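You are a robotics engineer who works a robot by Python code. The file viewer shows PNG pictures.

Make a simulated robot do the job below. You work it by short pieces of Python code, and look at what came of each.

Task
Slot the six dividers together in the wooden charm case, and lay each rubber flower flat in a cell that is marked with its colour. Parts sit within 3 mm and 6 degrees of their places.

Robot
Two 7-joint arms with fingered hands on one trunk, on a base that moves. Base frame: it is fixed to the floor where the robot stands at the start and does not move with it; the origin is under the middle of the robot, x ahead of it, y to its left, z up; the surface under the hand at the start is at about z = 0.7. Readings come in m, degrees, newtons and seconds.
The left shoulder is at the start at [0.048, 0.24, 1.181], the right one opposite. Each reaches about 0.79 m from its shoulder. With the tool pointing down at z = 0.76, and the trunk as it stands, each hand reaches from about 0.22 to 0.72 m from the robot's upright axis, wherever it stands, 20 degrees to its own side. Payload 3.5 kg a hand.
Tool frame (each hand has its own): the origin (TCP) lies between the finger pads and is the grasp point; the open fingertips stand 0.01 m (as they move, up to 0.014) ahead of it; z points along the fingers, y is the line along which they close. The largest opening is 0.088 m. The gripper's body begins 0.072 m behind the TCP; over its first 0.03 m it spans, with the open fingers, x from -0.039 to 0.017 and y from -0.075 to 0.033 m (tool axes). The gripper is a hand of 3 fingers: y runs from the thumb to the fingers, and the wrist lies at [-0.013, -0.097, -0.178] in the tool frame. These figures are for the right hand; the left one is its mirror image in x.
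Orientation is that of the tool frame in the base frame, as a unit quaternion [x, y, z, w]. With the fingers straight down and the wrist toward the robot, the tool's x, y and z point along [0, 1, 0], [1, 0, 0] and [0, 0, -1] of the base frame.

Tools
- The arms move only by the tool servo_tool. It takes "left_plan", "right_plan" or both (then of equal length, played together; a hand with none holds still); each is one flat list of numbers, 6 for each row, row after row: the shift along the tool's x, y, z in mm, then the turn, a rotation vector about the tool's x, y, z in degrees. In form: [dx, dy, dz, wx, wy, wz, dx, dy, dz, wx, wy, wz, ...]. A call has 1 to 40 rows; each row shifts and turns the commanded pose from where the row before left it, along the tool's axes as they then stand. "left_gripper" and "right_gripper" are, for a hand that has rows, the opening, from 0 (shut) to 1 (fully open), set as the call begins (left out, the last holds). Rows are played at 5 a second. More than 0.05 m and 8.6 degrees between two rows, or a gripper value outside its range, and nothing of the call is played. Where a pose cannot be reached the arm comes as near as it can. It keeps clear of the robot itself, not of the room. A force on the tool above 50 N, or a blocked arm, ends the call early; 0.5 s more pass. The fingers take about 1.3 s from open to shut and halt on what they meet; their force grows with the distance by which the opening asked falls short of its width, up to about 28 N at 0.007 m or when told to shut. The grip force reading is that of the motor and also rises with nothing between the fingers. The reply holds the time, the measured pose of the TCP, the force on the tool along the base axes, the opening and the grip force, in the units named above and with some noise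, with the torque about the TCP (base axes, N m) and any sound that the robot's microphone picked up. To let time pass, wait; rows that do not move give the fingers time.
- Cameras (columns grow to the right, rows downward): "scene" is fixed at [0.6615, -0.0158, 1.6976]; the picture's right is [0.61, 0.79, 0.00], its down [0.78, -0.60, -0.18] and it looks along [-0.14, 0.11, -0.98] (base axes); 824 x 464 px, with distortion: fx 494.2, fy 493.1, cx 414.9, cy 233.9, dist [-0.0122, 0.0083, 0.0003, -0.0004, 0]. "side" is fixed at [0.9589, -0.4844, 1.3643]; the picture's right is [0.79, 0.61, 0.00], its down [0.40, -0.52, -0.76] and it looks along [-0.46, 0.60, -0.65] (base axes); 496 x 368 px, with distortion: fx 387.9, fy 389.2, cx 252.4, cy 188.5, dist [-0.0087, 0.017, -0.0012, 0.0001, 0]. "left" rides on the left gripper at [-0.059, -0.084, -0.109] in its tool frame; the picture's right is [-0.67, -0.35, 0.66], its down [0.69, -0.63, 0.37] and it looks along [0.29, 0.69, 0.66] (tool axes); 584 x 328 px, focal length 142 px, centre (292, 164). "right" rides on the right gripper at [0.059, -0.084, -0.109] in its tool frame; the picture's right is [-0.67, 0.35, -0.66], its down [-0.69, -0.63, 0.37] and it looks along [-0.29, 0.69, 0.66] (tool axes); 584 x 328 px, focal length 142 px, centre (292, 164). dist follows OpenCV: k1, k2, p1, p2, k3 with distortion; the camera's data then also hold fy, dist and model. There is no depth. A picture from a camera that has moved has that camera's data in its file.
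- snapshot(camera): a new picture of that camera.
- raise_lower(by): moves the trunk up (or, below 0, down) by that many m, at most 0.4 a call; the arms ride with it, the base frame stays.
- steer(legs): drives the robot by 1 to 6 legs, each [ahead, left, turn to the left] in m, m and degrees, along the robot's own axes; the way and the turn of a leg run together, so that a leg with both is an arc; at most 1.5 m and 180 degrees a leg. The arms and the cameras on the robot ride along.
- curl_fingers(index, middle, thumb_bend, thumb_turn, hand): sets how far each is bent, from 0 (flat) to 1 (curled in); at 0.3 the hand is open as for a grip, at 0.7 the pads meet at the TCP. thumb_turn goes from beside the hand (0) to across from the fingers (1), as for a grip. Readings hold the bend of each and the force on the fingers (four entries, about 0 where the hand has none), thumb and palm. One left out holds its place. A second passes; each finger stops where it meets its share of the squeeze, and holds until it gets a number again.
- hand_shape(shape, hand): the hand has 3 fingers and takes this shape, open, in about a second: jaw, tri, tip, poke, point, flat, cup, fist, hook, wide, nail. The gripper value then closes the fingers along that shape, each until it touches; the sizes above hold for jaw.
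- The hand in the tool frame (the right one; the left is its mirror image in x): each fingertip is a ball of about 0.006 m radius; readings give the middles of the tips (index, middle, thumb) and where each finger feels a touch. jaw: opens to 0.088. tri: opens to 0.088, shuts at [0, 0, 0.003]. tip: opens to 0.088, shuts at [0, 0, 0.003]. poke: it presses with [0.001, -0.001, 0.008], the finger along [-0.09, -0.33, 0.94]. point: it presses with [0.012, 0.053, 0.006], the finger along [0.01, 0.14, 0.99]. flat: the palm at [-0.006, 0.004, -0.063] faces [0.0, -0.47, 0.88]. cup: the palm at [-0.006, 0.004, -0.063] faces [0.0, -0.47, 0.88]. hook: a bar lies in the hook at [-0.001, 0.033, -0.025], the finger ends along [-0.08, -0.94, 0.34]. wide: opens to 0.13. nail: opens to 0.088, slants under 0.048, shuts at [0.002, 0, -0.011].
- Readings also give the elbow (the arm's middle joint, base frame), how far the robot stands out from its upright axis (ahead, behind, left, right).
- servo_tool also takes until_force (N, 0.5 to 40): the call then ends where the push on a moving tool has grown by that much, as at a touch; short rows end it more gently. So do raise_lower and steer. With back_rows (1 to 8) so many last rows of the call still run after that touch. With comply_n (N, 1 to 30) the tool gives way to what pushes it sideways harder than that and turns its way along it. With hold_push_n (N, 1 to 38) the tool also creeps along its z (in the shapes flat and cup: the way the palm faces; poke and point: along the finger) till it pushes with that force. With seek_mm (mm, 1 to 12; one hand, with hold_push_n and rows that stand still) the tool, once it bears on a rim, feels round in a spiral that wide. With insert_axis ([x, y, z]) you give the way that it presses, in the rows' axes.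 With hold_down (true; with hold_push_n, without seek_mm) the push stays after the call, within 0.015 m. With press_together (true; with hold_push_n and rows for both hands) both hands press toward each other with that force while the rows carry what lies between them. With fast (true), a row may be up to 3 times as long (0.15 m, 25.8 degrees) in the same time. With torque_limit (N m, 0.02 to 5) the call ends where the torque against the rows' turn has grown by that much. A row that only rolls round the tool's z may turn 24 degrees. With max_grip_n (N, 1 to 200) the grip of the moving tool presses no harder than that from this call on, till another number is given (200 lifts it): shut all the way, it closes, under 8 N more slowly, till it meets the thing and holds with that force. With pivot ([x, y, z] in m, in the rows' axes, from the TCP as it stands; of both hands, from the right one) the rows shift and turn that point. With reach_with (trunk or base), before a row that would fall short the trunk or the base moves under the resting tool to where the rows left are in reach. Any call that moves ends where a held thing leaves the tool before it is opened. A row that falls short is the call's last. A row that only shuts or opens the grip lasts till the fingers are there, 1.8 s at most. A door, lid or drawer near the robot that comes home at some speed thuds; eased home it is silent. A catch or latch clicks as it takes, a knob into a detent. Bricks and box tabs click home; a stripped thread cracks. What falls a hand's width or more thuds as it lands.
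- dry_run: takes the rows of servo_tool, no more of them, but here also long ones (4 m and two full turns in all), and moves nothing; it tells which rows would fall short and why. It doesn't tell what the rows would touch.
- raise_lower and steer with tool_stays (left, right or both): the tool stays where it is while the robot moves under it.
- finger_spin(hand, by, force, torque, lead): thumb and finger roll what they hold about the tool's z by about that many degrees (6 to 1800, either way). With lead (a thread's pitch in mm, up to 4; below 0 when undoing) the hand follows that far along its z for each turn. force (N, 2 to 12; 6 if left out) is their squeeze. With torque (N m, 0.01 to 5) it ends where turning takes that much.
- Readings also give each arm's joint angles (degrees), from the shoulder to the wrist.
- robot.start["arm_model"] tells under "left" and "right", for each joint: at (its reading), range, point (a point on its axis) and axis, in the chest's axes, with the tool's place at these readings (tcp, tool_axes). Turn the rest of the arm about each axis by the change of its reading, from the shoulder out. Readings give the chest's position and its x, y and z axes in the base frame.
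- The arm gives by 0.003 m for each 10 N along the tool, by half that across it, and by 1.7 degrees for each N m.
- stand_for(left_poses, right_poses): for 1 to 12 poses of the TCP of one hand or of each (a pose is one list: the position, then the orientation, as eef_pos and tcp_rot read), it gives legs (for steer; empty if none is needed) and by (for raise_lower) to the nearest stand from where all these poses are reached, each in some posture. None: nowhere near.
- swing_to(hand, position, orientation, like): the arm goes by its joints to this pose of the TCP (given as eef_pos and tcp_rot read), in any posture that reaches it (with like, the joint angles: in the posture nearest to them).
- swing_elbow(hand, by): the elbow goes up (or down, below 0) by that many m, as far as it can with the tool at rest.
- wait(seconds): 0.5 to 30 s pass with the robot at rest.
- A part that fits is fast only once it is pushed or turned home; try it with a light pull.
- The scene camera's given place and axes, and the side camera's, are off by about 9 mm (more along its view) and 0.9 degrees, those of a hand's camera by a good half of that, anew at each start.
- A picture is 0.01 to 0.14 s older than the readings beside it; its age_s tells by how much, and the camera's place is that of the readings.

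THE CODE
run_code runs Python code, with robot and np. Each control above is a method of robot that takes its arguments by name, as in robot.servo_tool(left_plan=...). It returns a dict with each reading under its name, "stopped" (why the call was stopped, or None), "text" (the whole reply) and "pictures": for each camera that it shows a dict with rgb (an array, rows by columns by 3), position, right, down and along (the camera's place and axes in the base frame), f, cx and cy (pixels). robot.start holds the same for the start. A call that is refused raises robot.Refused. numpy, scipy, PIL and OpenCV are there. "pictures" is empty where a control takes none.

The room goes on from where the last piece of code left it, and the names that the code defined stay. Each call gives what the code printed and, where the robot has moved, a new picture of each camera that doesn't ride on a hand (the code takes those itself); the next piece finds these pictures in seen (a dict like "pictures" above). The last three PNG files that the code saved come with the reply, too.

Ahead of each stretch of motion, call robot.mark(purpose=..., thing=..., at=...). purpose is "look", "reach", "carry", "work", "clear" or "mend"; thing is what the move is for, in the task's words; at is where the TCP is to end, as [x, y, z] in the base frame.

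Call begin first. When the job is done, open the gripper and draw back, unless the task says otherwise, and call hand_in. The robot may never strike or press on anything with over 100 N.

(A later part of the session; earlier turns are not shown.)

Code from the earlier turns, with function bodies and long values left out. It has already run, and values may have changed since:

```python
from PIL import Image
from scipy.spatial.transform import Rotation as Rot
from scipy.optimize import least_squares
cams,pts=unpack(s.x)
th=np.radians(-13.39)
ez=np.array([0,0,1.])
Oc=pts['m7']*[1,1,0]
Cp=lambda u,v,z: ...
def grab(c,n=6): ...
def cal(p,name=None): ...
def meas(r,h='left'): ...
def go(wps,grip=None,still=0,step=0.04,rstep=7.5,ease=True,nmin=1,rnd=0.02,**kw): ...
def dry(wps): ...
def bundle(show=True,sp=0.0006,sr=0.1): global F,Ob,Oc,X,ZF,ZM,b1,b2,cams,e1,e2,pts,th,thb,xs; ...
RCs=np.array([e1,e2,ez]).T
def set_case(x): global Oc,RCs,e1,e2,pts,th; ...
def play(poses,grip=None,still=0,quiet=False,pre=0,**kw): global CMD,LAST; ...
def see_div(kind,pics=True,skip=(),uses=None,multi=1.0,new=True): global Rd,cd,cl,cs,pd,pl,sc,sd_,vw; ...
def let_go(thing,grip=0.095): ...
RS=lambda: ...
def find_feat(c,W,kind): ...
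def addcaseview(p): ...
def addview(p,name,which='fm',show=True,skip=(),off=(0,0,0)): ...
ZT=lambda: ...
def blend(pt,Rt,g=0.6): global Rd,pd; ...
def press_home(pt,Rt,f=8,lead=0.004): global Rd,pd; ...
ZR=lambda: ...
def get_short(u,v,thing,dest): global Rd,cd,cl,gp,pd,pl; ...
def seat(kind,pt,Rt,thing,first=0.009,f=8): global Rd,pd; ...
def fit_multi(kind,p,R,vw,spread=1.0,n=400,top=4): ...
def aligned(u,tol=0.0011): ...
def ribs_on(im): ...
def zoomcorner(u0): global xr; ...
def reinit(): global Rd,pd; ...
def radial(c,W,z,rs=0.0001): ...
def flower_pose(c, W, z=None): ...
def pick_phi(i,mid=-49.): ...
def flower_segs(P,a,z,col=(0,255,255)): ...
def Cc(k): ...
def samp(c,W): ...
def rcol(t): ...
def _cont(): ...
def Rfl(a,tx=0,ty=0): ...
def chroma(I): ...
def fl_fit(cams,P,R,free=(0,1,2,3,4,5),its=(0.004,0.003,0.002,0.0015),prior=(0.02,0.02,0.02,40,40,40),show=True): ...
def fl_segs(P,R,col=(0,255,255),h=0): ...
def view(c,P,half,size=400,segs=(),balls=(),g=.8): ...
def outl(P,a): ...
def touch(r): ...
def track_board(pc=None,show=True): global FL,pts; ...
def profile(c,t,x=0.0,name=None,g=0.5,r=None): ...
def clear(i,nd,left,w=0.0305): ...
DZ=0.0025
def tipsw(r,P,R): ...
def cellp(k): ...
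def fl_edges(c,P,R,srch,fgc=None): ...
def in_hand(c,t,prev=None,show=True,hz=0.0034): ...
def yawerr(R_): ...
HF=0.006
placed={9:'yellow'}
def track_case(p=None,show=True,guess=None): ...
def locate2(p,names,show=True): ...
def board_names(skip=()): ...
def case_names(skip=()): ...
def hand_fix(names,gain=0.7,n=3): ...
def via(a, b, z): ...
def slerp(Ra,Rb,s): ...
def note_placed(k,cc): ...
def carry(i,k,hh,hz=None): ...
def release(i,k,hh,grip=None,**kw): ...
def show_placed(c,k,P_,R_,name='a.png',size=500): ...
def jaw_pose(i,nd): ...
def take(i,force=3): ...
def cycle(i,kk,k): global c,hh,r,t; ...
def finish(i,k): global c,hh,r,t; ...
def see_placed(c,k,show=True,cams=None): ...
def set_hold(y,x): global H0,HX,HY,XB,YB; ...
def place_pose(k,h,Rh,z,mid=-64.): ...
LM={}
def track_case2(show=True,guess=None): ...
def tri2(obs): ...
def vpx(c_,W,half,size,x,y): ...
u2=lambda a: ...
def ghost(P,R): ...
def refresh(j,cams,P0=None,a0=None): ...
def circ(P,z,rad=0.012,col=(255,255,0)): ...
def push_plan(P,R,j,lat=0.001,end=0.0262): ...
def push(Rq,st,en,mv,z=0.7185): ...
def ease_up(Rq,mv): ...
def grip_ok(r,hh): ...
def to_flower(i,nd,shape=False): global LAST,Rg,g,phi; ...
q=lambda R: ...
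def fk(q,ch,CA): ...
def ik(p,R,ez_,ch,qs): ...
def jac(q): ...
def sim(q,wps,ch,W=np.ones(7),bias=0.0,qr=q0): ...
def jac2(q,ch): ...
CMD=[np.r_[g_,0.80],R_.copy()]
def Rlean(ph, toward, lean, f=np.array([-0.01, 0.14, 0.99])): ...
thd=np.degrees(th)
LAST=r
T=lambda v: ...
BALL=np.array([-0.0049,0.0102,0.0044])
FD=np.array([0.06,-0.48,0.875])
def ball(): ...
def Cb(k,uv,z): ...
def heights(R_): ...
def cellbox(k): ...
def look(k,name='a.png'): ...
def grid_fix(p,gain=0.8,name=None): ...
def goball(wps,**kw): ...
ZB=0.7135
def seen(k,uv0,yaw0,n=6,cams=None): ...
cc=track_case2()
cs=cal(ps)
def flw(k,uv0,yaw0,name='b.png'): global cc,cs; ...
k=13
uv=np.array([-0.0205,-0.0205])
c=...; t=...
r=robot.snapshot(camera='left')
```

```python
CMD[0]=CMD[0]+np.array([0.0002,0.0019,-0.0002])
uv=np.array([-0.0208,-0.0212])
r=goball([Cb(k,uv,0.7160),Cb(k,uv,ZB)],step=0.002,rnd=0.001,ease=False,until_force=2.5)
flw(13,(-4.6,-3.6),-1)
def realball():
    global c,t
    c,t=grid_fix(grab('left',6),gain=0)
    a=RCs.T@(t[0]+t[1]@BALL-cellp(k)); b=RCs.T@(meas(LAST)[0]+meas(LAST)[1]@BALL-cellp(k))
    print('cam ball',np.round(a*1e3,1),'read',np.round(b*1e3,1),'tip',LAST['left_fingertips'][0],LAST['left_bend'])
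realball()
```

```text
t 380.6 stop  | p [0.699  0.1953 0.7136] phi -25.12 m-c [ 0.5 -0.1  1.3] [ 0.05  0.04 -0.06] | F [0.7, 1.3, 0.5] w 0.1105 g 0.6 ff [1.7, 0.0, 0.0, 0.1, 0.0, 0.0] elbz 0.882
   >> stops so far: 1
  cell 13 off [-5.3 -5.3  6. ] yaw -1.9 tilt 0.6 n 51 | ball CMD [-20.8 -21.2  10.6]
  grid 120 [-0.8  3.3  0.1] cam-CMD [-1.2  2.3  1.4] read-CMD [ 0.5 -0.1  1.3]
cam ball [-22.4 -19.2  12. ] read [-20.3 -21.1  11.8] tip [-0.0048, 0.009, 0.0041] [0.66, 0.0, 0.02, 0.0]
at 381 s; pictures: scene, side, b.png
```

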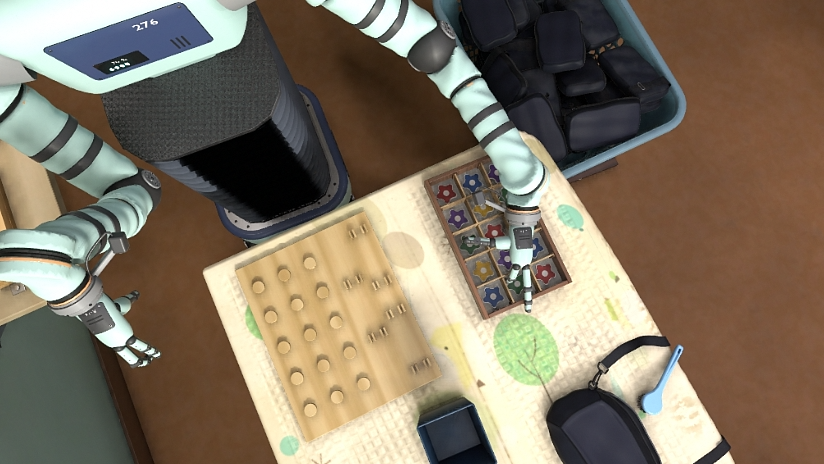

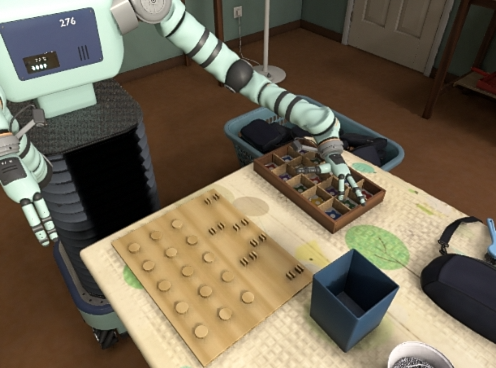

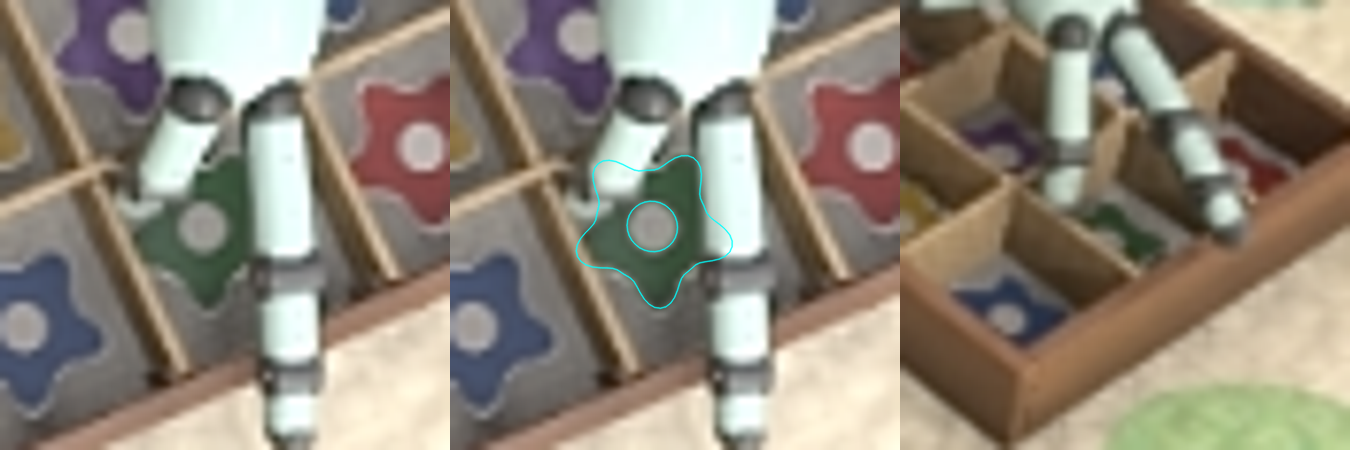

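```python
LM.pop(13,None); pts.pop('fc13',None)
pl_save=placed
print(type(placed),sorted(LM.keys()))
import copy
placed=[j for j in pl_save if j!=13] if not isinstance(pl_save,dict) else {j:v for j,v in pl_save.items() if j!=13}
placed_full=pl_save
def track_case3(show=True):
    cc=cal(grab('scene',4))
    for it in range(2):
        A_=[];B_=[];J=[]
        for j in LM:
            uv=np.array([(j//3-2)*.057,(j%3-1)*.057])+LM[j]; f=find_feat(cc,Cp(uv[0],uv[1],ZM+HF),'f')
            if f is not None: A_.append(uv); B_.append(f[1][:2]); J.append(j)
        A_=np.array(A_);B_=np.array(B_)
        def rs(x):
            R=np.array([[np.cos(x[2]),-np.sin(x[2])],[np.sin(x[2]),np.cos(x[2])]]); return ((A_@R.T+x[:2]-B_)/0.00015).ravel()
        so=least_squares(rs,[Oc[0],Oc[1],th],loss='soft_l1',x_scale=.001); x=so.x
        if show and it==0: print('case',J,'shift',np.round((x[:2]-Oc[:2])*1e3,2),round(np.degrees(x[2]-th),3),'rms mm',round(np.sqrt(np.mean(so.fun**2))*.15,2))
        set_case(x)
    return cc
placed=pl_save
cc=track_case3()
flw(13,(-5.1,-4.3),-1); realball()
print(RCs, thd)
look(k)
```

```text
<class 'dict'> [0, 1, 2, 3, 4, 5, 6, 7, 8, 9, 10, 11, 12, 14]
case [9, 14, 12, 7, 3, 0, 1] shift [-0.38 -1.71] -0.401 rms mm 0.09
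  cell 13 off [-4.3 -3.1  6. ] yaw -0.3 tilt 0.8 n 45 | ball CMD [-20.7 -18.8  10.6]
  grid 120 [-1.4  1.1  0.1] cam-CMD [-1.8  0.1  1.4] read-CMD [ 0.5 -0.1  1.3]
cam ball [-22.5 -19.1  12. ] read [-20.2 -18.7  11.8] tip [-0.0048, 0.009, 0.0041] [0.66, 0.0, 0.02, 0.0]
[[ 0.9684  0.2495  0.    ]
 [-0.2495  0.9684  0.    ]
 [ 0.      0.      1.    ]] -14.052901997794734
at 381 s; pictures: b.png, a.png
```

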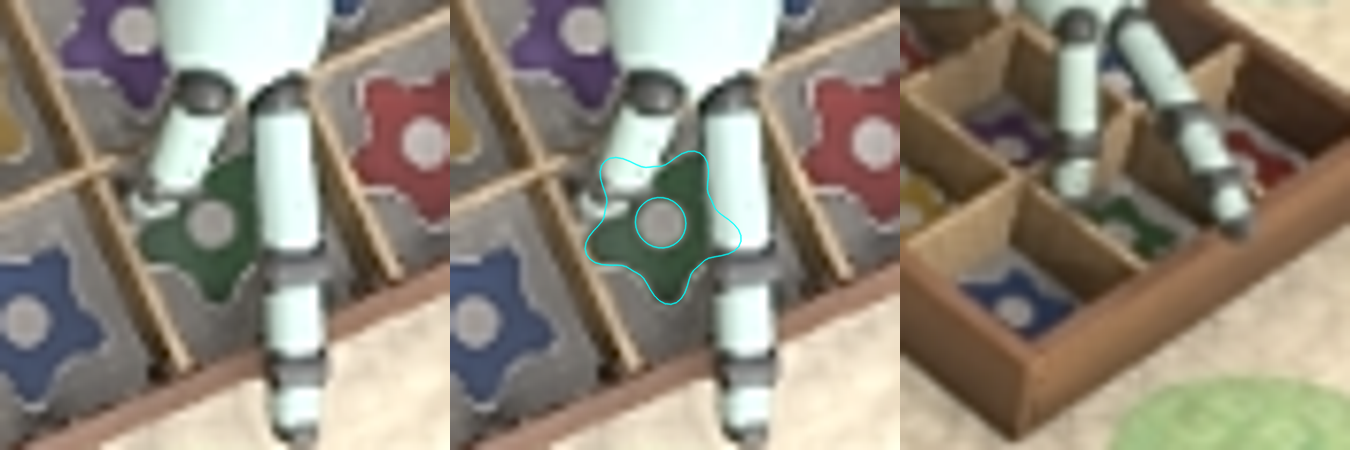

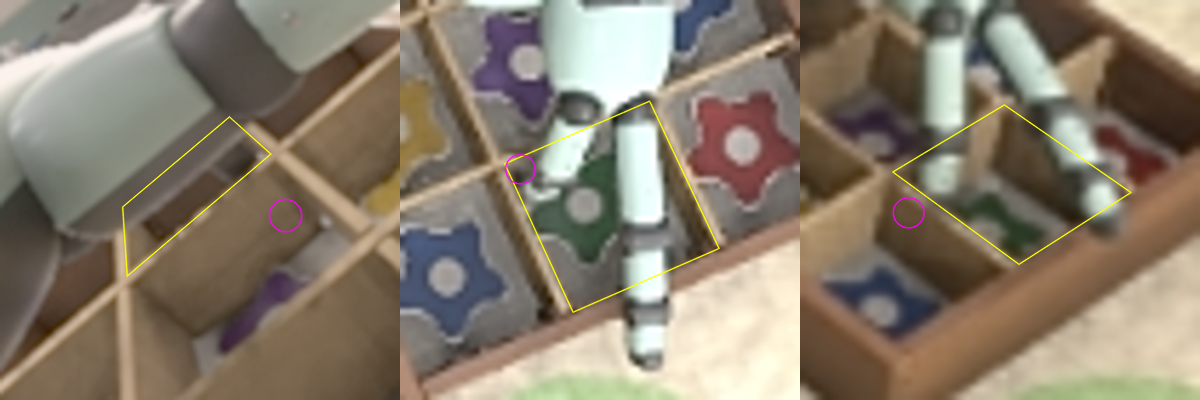

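```python
b0=ball()+RCs@np.array([0.0038,0.0033,-0.0004])
robot.mark(purpose='mend',thing='green flower',at=[float(x) for x in b0-CMD[1]@BALL])
r=goball([b0],step=0.002,ease=False,until_force=3)
cc=track_case3()
flw(13,(-2,-1.3),-1); realball()
```

```text
t 382.4 stop  | p [0.7038 0.1963 0.7139] phi -25.12 m-c [ 0.8 -1.3  2. ] [ 0.05  0.04 -0.06] | F [0.0, 0.8, -0.2] w 0.1107 g 0.0 ff [0.2, 0.1, 0.0, 0.0, 0.1, 0.0] elbz 0.8833
   >> stops so far: 1
case [9, 14, 10, 12, 7, 3, 0, 1] shift [ 0.01 -0.03] -0.012 rms mm 0.12
  cell 13 off [-1.3 -0.5  5.9] yaw 0.1 tilt 4.2 n 56 | ball CMD [-16.9 -15.4  10.2]
  grid 123 [-1.8  1.6 -1.4] cam-CMD [-1.8  0.9  1.9] read-CMD [ 0.8 -1.3  2. ]
cam ball [-18.9 -15.1  12.1] read [-15.8 -16.5  12.1] tip [-0.005, 0.0102, 0.0038] [0.65, 0.0, 0.01, 0.0]
at 382 s; pictures: scene, side, b.png
```

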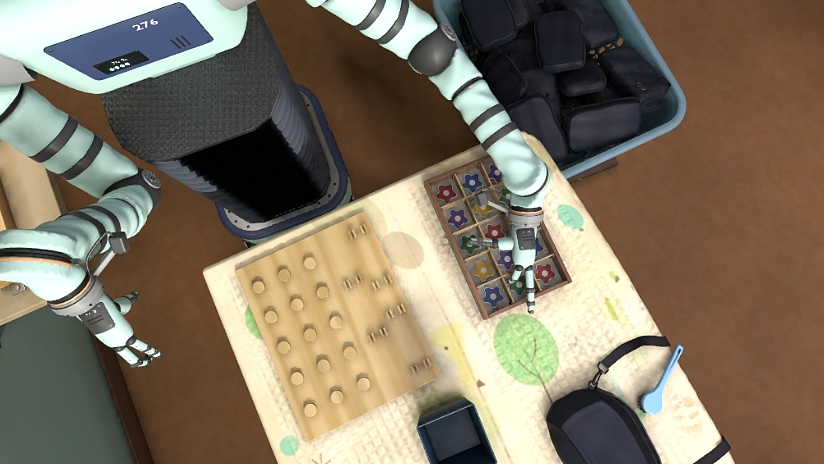

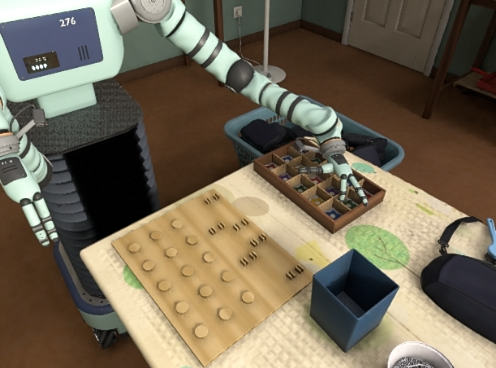

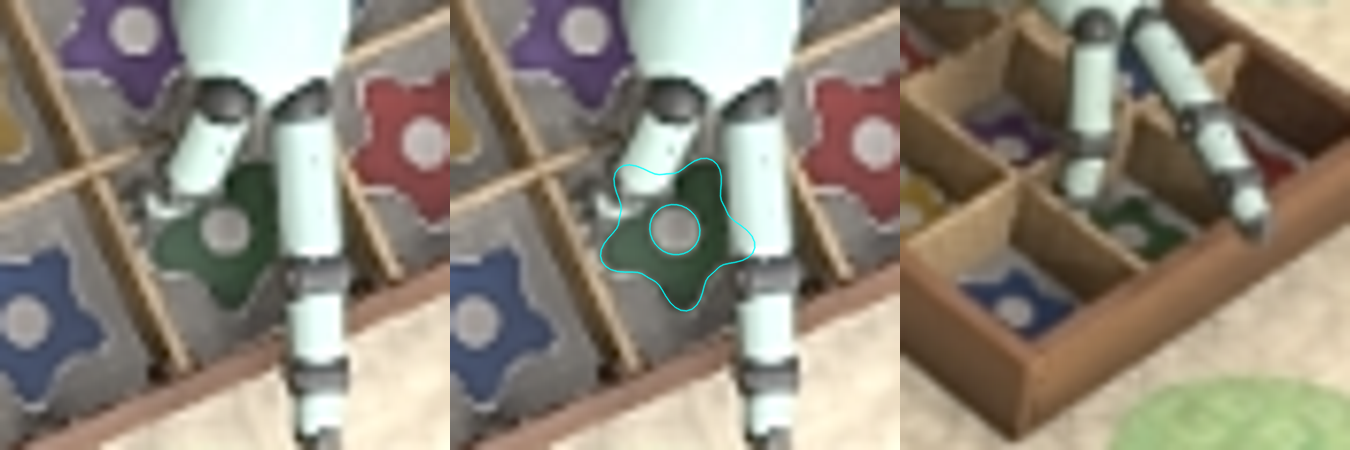

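```python
thd=np.degrees(th)
BALL0=BALL.copy(); FD0=np.array(FD).copy()
BALL2=np.array([-0.0052,0.032,0.003]); FD2=np.array([0,-0.12,0.99])
BALL=BALL2
for ph in (-20,-30,-40):
  for ln in (10,14):
    R3=Rlean(ph,45+thd,ln,FD2); P3=Cb(9,np.array([.020,.019]),0.752)-R3@BALL2
    P4=Cb(9,np.array([.020,.019]),0.714)-R3@BALL2
    print(ph,ln,heights(R3),'z',np.round(R3[:,2],2),'turn',round(np.degrees(Rot.from_matrix(R3@CMD[1].T).magnitude()),1),np.round(P3,3))
    print('   ',dry([(CMD[0]+0.035*ez,CMD[1]),(P3,R3),(P4,R3)])[:400])
BALL=BALL0
```

```text
-20 10 {'mid': 29, 'thumb': 47, 'cam': 74, 'heel': 78, 'wrist': 148} z [ 0.26  0.04 -0.96] turn 24.1 [0.657 0.187 0.748]
    every row is in reach
left fingertips at the last pose, as now bent (base frame): [[0.665, 0.178, 0.71], [0.736, 0.162, 0.749], [0.573, 0.113, 0.764]]
-20 14 {'mid': 32, 'thumb': 38, 'cam': 65, 'heel': 72, 'wrist': 140} z [ 0.32  0.08 -0.95] turn 25.9 [0.657 0.188 0.747]
    every row is in reach
left fingertips at the last pose, as now bent (base frame): [[0.666, 0.179, 0.709], [0.734, 0.16, 0.752], [0.57, 0.112, 0.755]]
-30 10 {'mid': 28, 'thumb': 47, 'cam': 77, 'heel': 81, 'wrist': 152} z [ 0.25  0.03 -0.97] turn 23.7 [0.66  0.192 0.749]
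    every row is in reach
left fingertips at the last pose, as now bent (base frame): [[0.667, 0.182, 0.71], [0.735, 0.152, 0.748], [0.565, 0.132, 0.764]]
-30 14 {'mid': 30, 'thumb': 39, 'cam': 68, 'heel': 76, 'wrist': 146} z [ 0.31  0.06 -0.95] turn 25.9 [0.661 0.192 0.749]
    every row is in reach
left fingertips at the last pose, as now bent (base frame): [[0.667, 0.182, 0.71], [0.733, 0.151, 0.75], [0.562, 0.131, 0.756]]
-40 10 {'mid': 27, 'thumb': 49, 'cam': 80, 'heel': 84, 'wrist': 156} z [ 0.24  0.01 -0.97] turn 27.2 [0.664 0.196 0.75 ]
    every row is in reach
left fingertips at the last pose, as now bent (base frame): [[0.669, 0.185, 0.711], [0.731, 0.143, 0.747], [0.561, 0.152, 0.765]]
-40 14 {'mid': 29, 'thumb': 40, 'cam': 72, 'heel': 81, 'wrist': 152} z [ 0.3   0.04 -0.95] turn 29.4 [0.664 0.196 0.75 ]
    every row is in reach
left fingertips at the last pose, as now bent (base frame): [[0.67, 0.185, 0.711], [0.729, 0.142, 0.748], [0.558, 0.15, 0.757]]
at 382 s; pictures: scene, side
```

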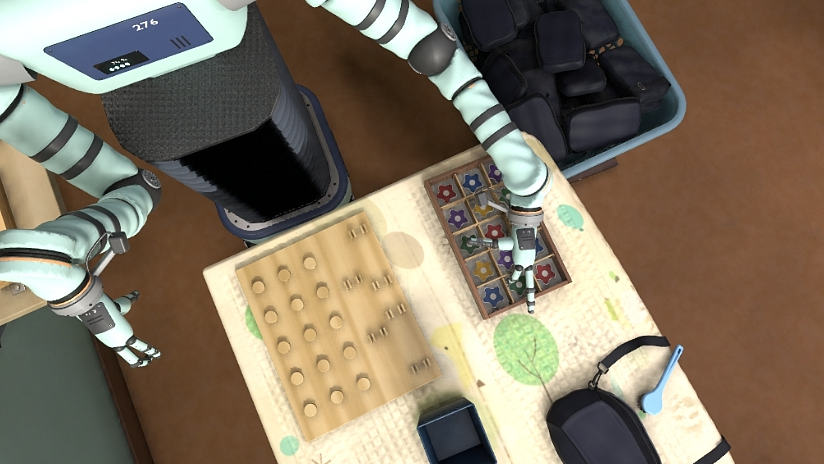

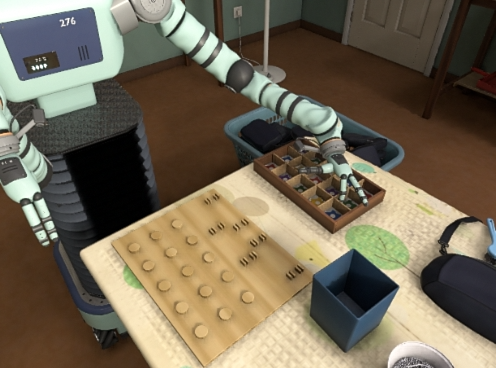

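```python
Rn3=Rlean(-25,45+thd,14,FD2); uv9=np.array([.0200,.0190])
P3=Cb(9,uv9,0.755)-Rn3@BALL2
robot.mark(purpose='mend',thing='yellow flower',at=[float(x) for x in P3])
p0=CMD[0].copy(); R0=CMD[1].copy()
w=[(p0+RCs@np.array([-0.0012,-0.001,0.004]),R0),(p0+RCs@np.array([-0.001,-0.001,0.040]),R0),(P3+0.006*ez,Rn3),(P3,Rn3)]
r=go(w,step=0.012,rstep=5,rnd=0.005)
r=robot.curl_fingers(index=0.47,hand='left'); LAST=r
print(r['left_bend'],r['left_fingertips'],r['stopped'])
BALL=BALL2.copy(); FD=FD2.copy()
LM.pop(13,None)
cc=track_case3()
flw(13,(-1.3,-.5),0,'a.png')
k=9; flw(9,(2.3,4),-6.7); realball()
```

```text
t 385.0 stop  | p [0.6595 0.1893 0.753 ] phi -27.92 m-c [ 0.6 -0.7  2.1] [0.11 0.27 0.02] | F [-0.1, -0.8, 0.0] w 0.1108 g 0.1 ff [0.0, 0.1, 0.0, 0.0, 0.1, 0.1] elbz 0.8948
   >> stops so far: 1
[0.47, 0.0, 0.01, 0.0] [[-0.0056, 0.0303, 0.0039], [0.0091, 0.0884, -0.0159], [-0.0902, -0.0382, -0.0747]] None
case [9, 14, 8, 12, 11, 3] shift [ 0.05 -0.09] 0.006 rms mm 0.17
  cell 13 off [-1.1 -0.3  6. ] yaw -0.8 tilt 1.0 n 90 | ball CMD [-37.1 -37.9  52.1]
  cell 9 off [2.4 3.7 6. ] yaw -6.8 tilt 6.5 n 90 | ball CMD [19.9 19.1 52.1]
  grid 116 [-1.7 -0.7 -0.4] cam-CMD [-2.  -0.6  2.8] read-CMD [ 0.3 -0.2  2.1]
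cam ball [18.2 18.  54.8] read [20.3 19.  54.1] tip [-0.0056, 0.0303, 0.0039] [0.47, 0.0, 0.01, 0.0]
at 386 s; pictures: scene, side, a.png, b.png
```

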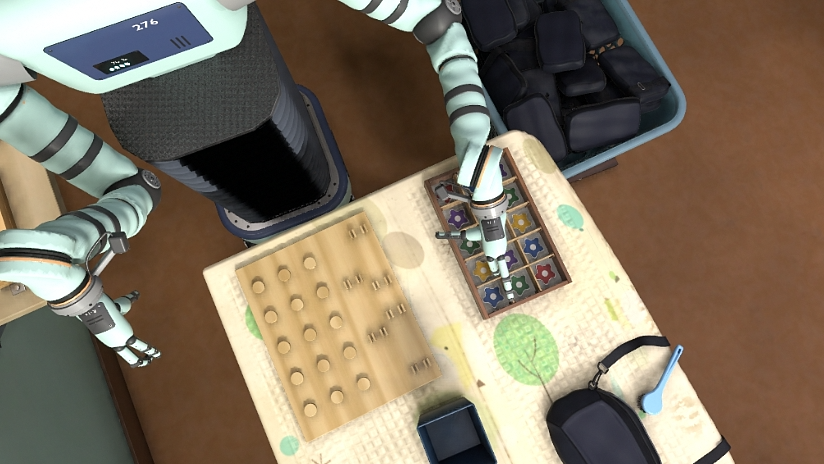

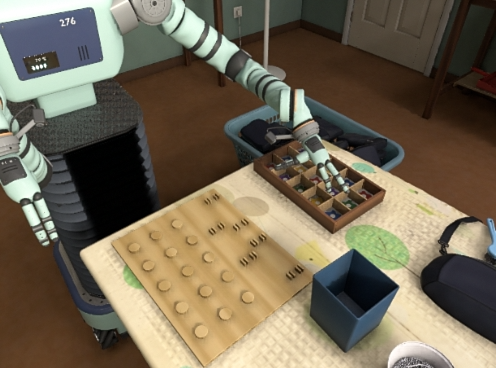

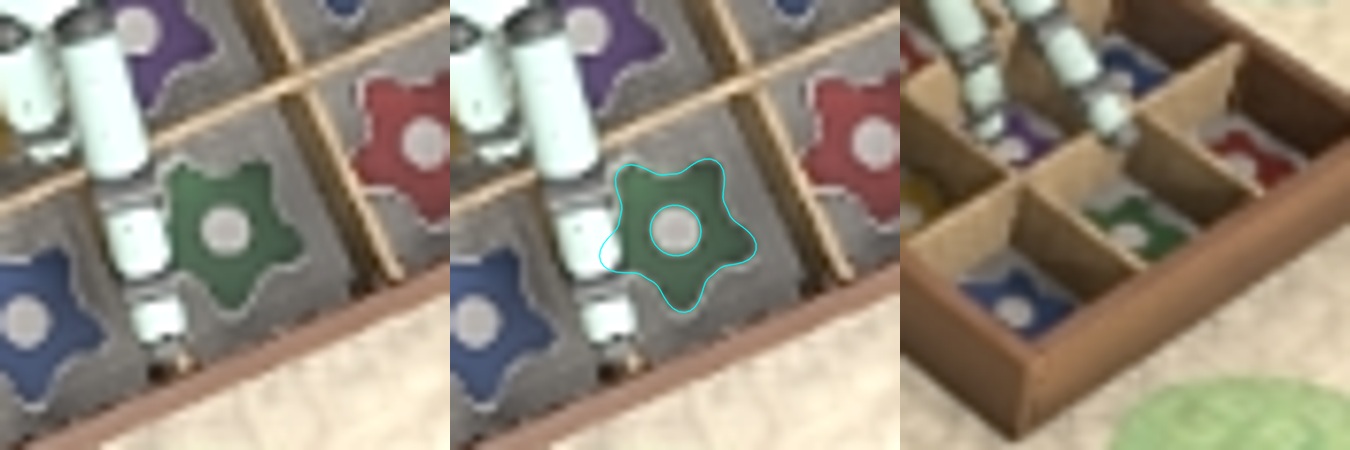

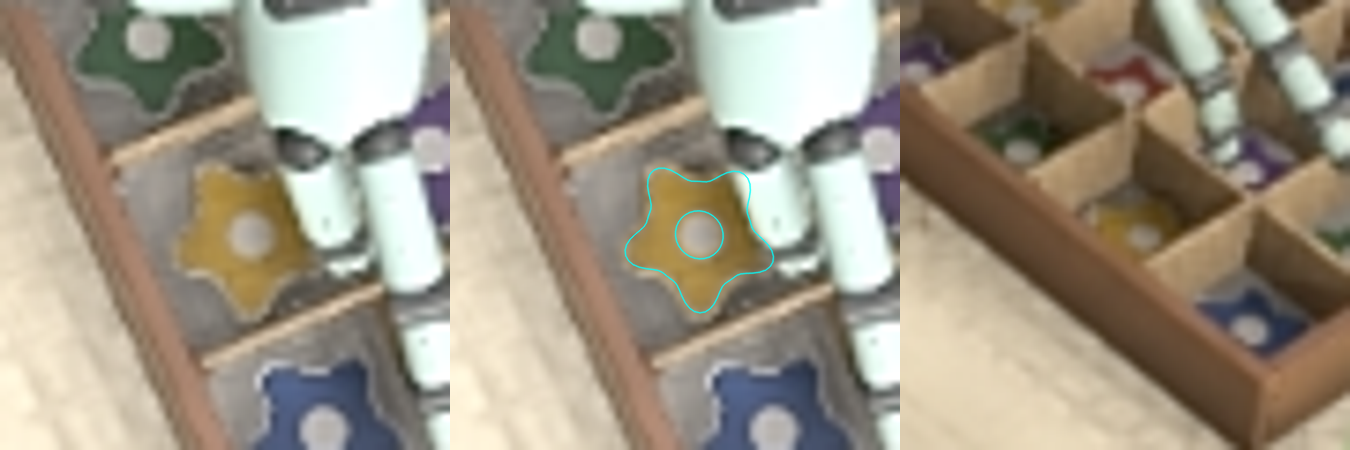

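```python
cc=cal(grab('scene',6)); cs=cal(grab('side',6)); c,t=grid_fix(grab('left',8),gain=0)
pr,Rr=meas(LAST)
Bc=t[0]+t[1]@BALL-DZ*ez; Br=pr+Rr@BALL-DZ*ez
Wv=(Bc+Br)/2-0.008*ez
def two(cam,half):
    return np.hstack([view(cam,Wv,half,420,cellbox(9)),view(cam,Wv,half,420,cellbox(9),balls=[(Bc,0.006)]),view(cam,Wv,half,420,cellbox(9),balls=[(Br,0.006)])])
Image.fromarray(np.vstack([two(cc,0.035),two(cs,0.035)])).save('a.png')
Image.fromarray(two(c,0.05)).save('b.png')
```

```text
grid 116 [-1.7 -0.7 -0.4] cam-CMD [-2.  -0.6  2.8] read-CMD [ 0.3 -0.2  2.1]
at 386 s; pictures: a.png, b.png
```

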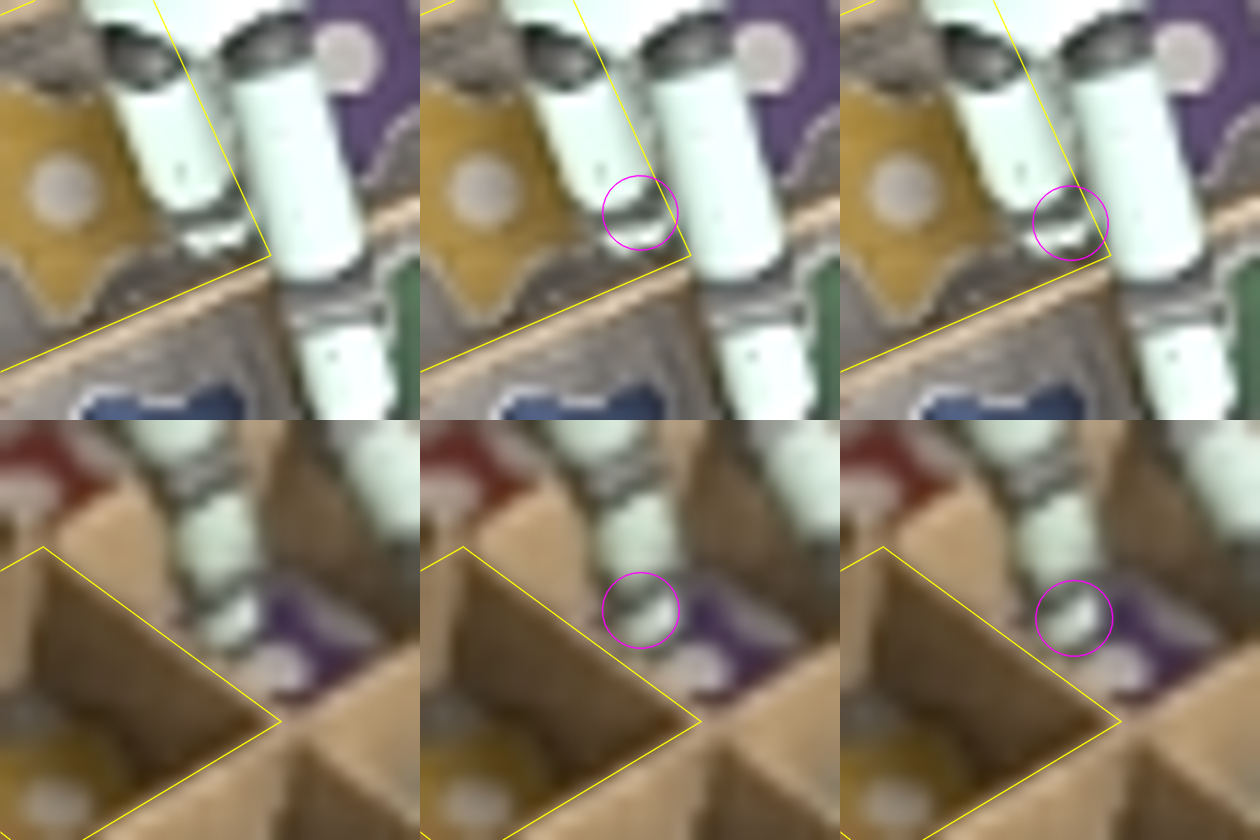

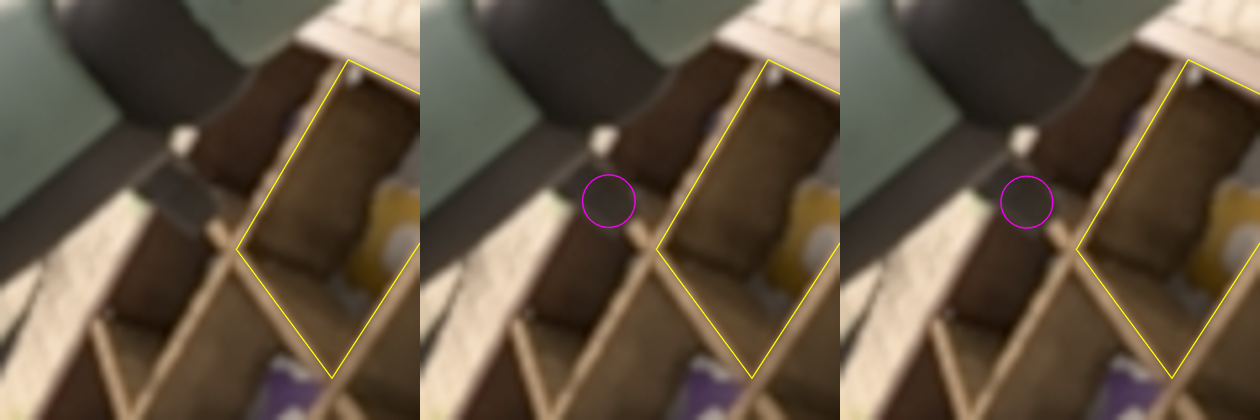

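```python
CMD[0]=CMD[0]+RCs@np.array([-0.0006,-0.0005,0.002])
uv9=np.array([.0202,.0190])
robot.mark(purpose='mend',thing='yellow flower',at=[float(x) for x in Cb(9,uv9,0.7145)-CMD[1]@BALL])
Rc_=CMD[1].copy()
zs=[0.752,0.746,0.741,0.736,0.731,0.726,0.722,0.7195,0.7178,0.7165,0.7153,0.7142]
r=play([(Cb(9,uv9-np.array([.001,.001])*np.clip((z-0.722)/0.015,0,1),z)-Rc_@BALL,Rc_) for z in zs],until_force=1.5)
cc=track_case3()
flw(9,(2.3,3.8),-6.7); realball()
```

```text
t 388.8 stop stopped in row 12 (left hand): the force on the tool changed by as much as was asked; the  | p [0.6595 0.1906 0.7126] phi -27.90 m-c [ 0.4  0.7 -0. ] [ 0.13 -0.    0.07] | F [-1.4, 0.2, 1.1] w 0.1203 g 1.2 ff [2.1, 0.0, 0.0, 0.1, 0.0, 0.0] elbz 0.8772
   >> stops so far: 1
case [14, 8, 10, 12, 11, 3, 5] shift [0.07 0.  ] -0.008 rms mm 0.1
  cell 9 off [2.5 3.9 5.9] yaw -7.3 tilt 2.0 n 69 | ball CMD [20.1 19.  13.8]
  grid 110 [-0.6  0.6 -0.2] cam-CMD [-0.9  0.1  0.9] read-CMD [ 0.4  0.7 -0. ]
cam ball [19.2 18.9 14.7] read [20.3 19.8 13.7] tip [-0.0051, 0.0316, 0.0041] [0.46, 0.0, 0.01, 0.0]
at 389 s; pictures: scene, side, b.png
```

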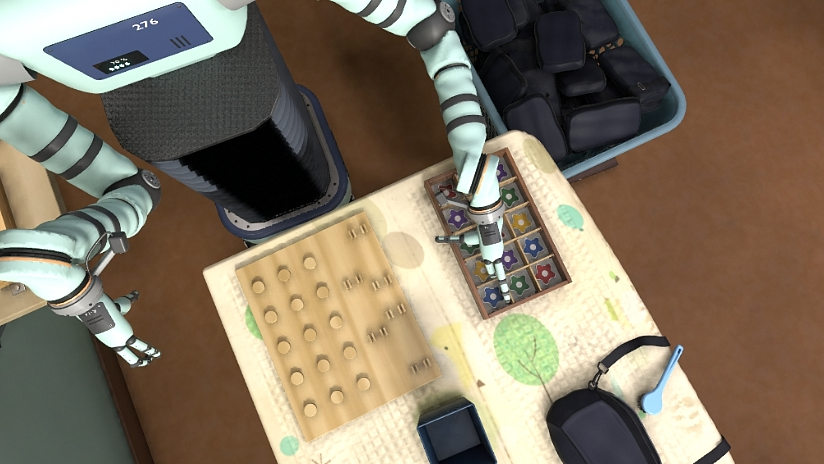

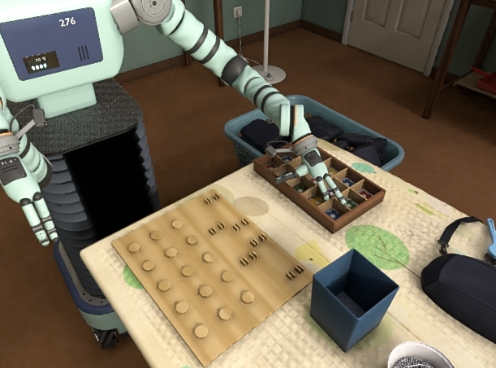

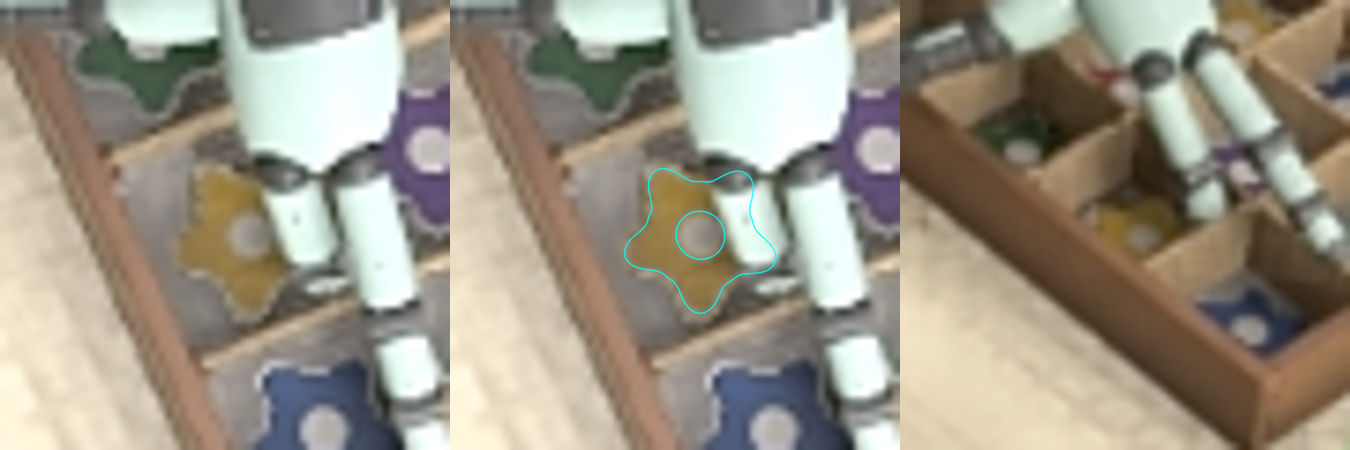

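```python
b0=ball()+RCs@np.r_[0.0045*u2(198),-0.0002]
robot.mark(purpose='mend',thing='yellow flower',at=[float(x) for x in b0-CMD[1]@BALL])
r=goball([b0],step=0.0015,ease=False,until_force=5)
cc=track_case3()
flw(9,(0.5,2.3),-5); realball()
```

```text
t 390.1 stop  | p [0.6559 0.1902 0.713 ] phi -27.90 m-c [1.2 0.6 0.6] [ 0.13 -0.    0.07] | F [0.7, 0.3, -0.3] w 0.1179 g 0.4 ff [0.2, 0.0, 0.1, 0.0, 0.0, 0.1] elbz 0.8767
   >> stops so far: 1
case [14, 8, 10, 12, 11, 3, 5] shift [0.01 0.  ] -0.008 rms mm 0.11
  cell 9 off [-4.8  2.   5.9] yaw 2.9 tilt 0.2 n 66 | ball CMD [15.9 17.6 13.6]
  grid 110 [-1.5 -0.5 -0.7] cam-CMD [-0.9 -0.1  1.1] read-CMD [1.2 0.6 0.6]
cam ball [15.  17.3 14.7] read [16.9 18.5 14.1] tip [-0.0049, 0.0277, 0.0035] [0.5, 0.0, 0.01, 0.0]
at 390 s; pictures: scene, side, b.png
```

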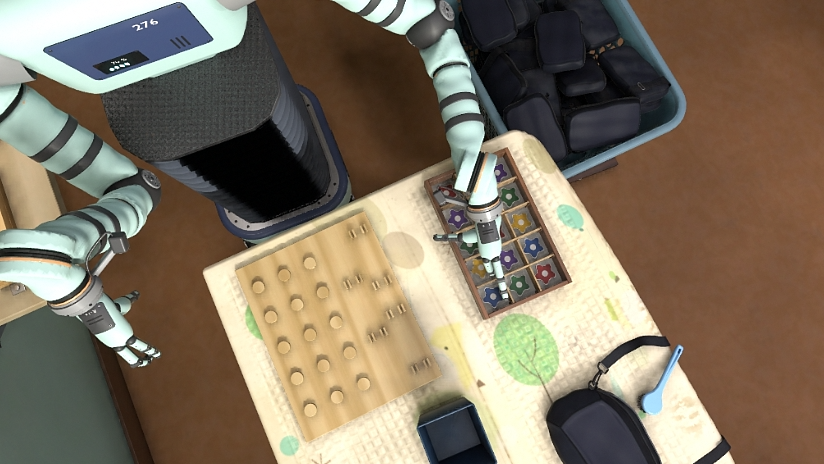

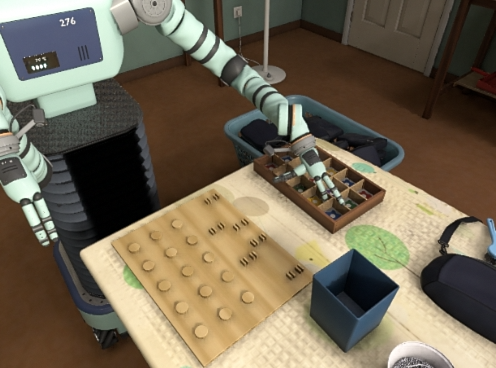

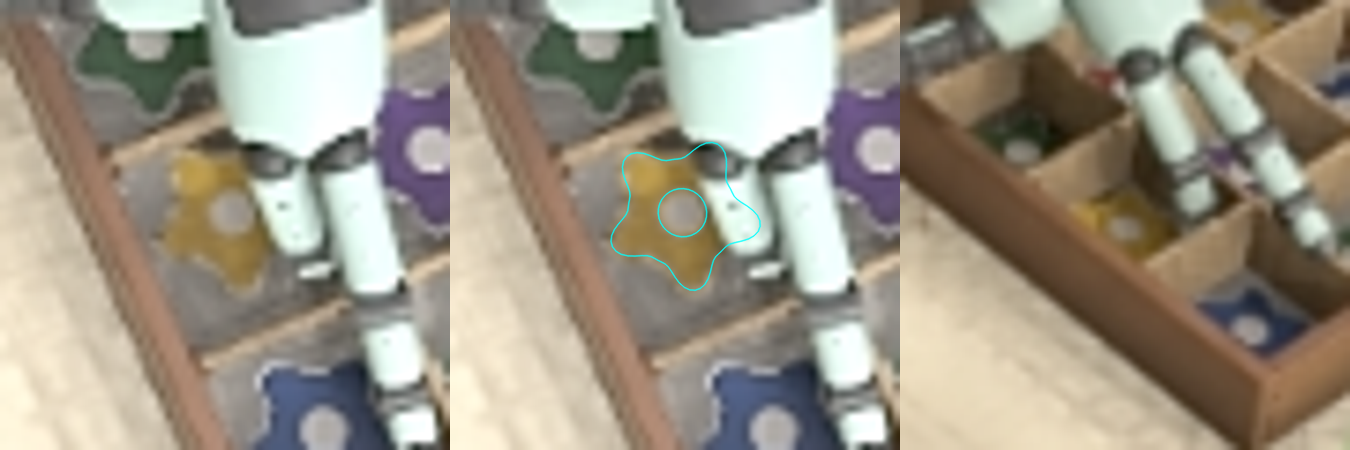

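```python
b=ball(); Rc_=CMD[1].copy(); uvl=np.array([0.0085,-0.001])
robot.mark(purpose='mend',thing='yellow flower',at=[float(x) for x in Cb(9,uvl,0.7168)-CMD[1]@BALL])
W=[b+0.003*ez,(b*0.6+Cb(9,uvl,b[2])*0.4)+0.0055*ez,Cb(9,uvl+np.array([.001,.003]),b[2]+0.0055),Cb(9,uvl,0.7205)]+[Cb(9,uvl,z) for z in (0.7195,0.7187,0.718,0.7173,0.7167,0.7161)]
r=play([(w_-Rc_@BALL,Rc_) for w_ in W],until_force=1.0)
cc=track_case3()
flw(9,(-4.8,2),2.9); realball()
```

```text
t 393.0 stop stopped in row 10 (left hand): the force on the tool changed by as much as was asked; the  | p [0.6433 0.1724 0.7136] phi -27.90 m-c [ 0.4 -1.  -0. ] [ 0.13 -0.    0.07] | F [-0.4, 1.0, -0.2] w 0.1195 g 0.8 ff [0.9, 0.0, 0.1, 0.1, 0.1, 0.1] elbz 0.8707
   >> stops so far: 1
case [14, 8, 10, 7, 11, 2, 5] shift [ 0.04 -0.  ] 0.035 rms mm 0.12
  cell 9 off [-4.8  2.   6. ] yaw 2.9 tilt 0.0 n 0 | ball CMD [ 8.4 -1.  14.8]
  grid 102 [-2.  -0.8 -0.1] cam-CMD [-1.1 -0.6  1.7] read-CMD [ 0.4 -1.  -0. ]
cam ball [ 7.5 -1.9 16.5] read [ 9.1 -1.9 14.7] tip [-0.0046, 0.0305, 0.0028] [0.47, 0.0, 0.01, 0.0]
at 393 s; pictures: scene, side, b.png
```

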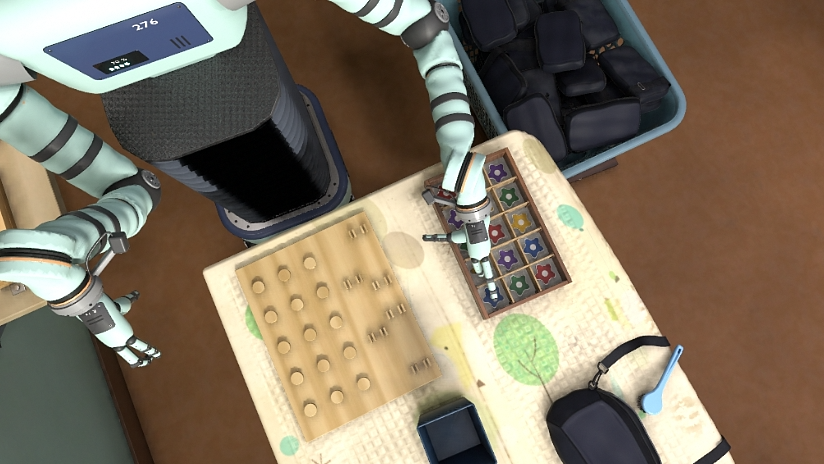

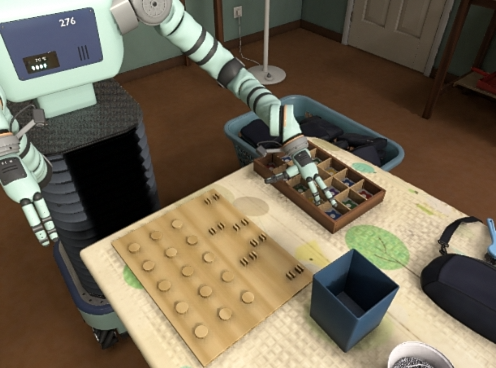

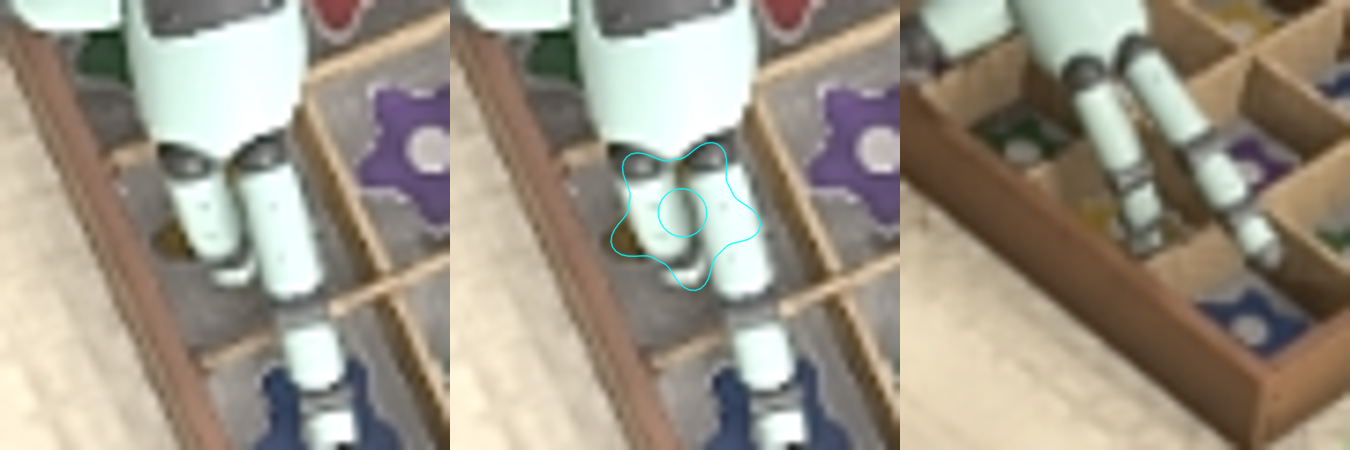

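```python
P9=cellp(9)+RCs@np.array([-0.0048,0.002,HF]); R9=Rfl(np.degrees(th)-90+2.9)
def v9(P9,R9,name='a.png'):
    Wv=cellp(9)+0.006*ez; b=[(t[0]+t[1]@np.array(LAST['left_fingertips'][0])-DZ*ez,0.006)]
    Image.fromarray(np.vstack([np.hstack([view(cam,Wv,0.04,420,sg,balls=bb,g=0.55) for cam in (c,cc,cs)]) for sg,bb in (((),()),(fl_segs(P9,R9),b))])).save(name)
v9(P9,R9); c_0,cc_0,cs_0=c,cc,cs
```

```text
at 393 s; pictures: a.png
```

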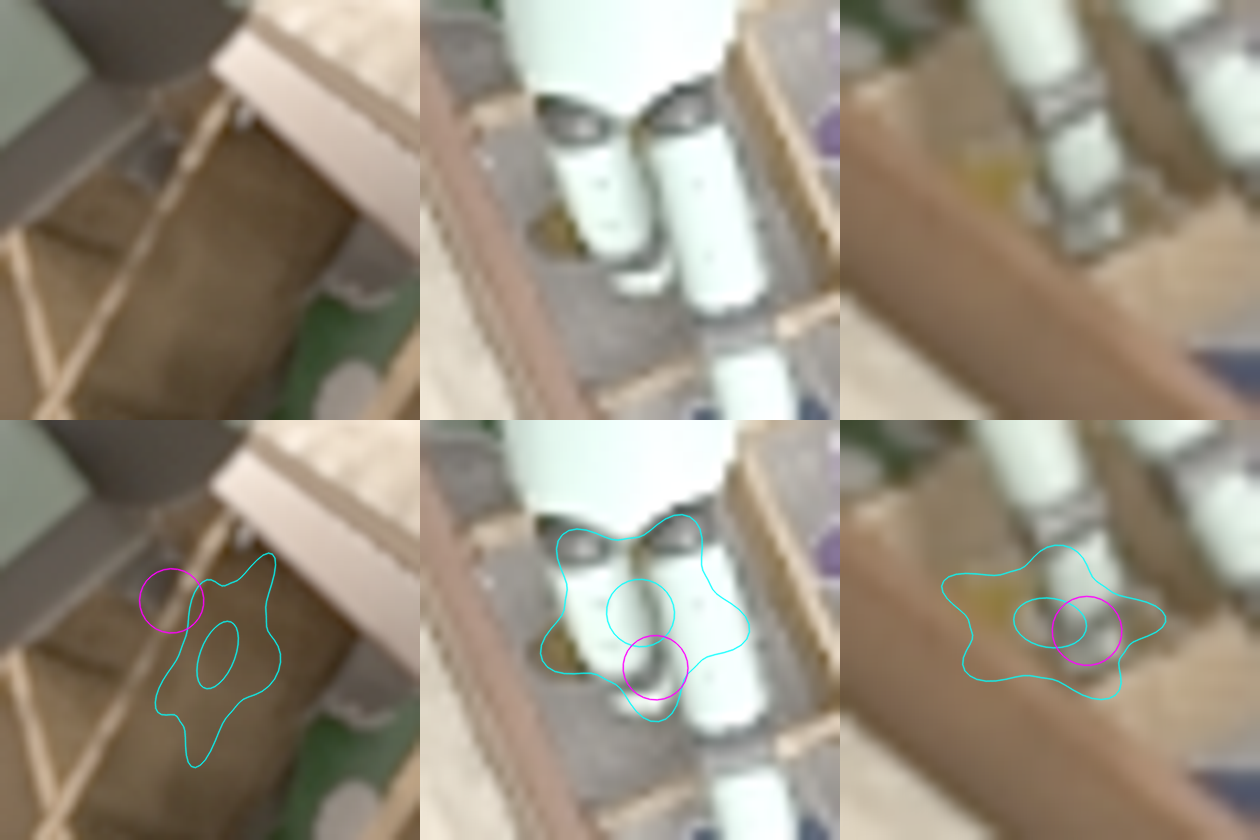

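```python
b0=ball()+RCs@np.r_[0.0035*u2(-20),0.0]
robot.mark(purpose='mend',thing='yellow flower',at=[float(x) for x in b0-CMD[1]@BALL])
r=goball([b0],step=0.0012,ease=False,until_force=3)
cc=track_case3(); cs=cal(grab('side',4)); realball()
def cmp(name='a.png'):
    Wv=cellp(9)+0.006*ez
    sg=fl_segs(P9,R9)+fl_segs(cellp(9)+HF*ez,Rfl(np.degrees(th)-90),col=(255,0,255))
    Image.fromarray(np.vstack([np.hstack([view(cam,Wv,0.035,420,s_,g=0.55) for cam,s_ in ((a,()),(b_,()),(b_,sg))]) for a,b_ in ((cc_0,cc),(cs_0,cs))])).save(name)
cmp()
```

```text
t 394.1 stop  | p [0.6463 0.1709 0.7154] phi -27.90 m-c [ 0.5 -0.6  1.8] [ 0.13 -0.    0.07] | F [-0.3, 0.9, 0.8] w 0.1198 g 0.6 ff [1.3, 0.0, 0.0, 0.0, 0.0, 0.1] elbz 0.8685
   >> stops so far: 1
case [14, 8, 10, 12, 7, 11, 2, 5] shift [0.08 0.01] 0.062 rms mm 0.82
  grid 102 [-1.   0.4  0.4] cam-CMD [-1.  -0.2  2.1] read-CMD [ 0.5 -0.6  1.8]
cam ball [10.7 -2.8 16.9] read [12.2 -2.7 16.5] tip [-0.0056, 0.0313, 0.0043] [0.47, 0.0, 0.0, 0.0]
at 394 s; pictures: scene, side, a.png
```

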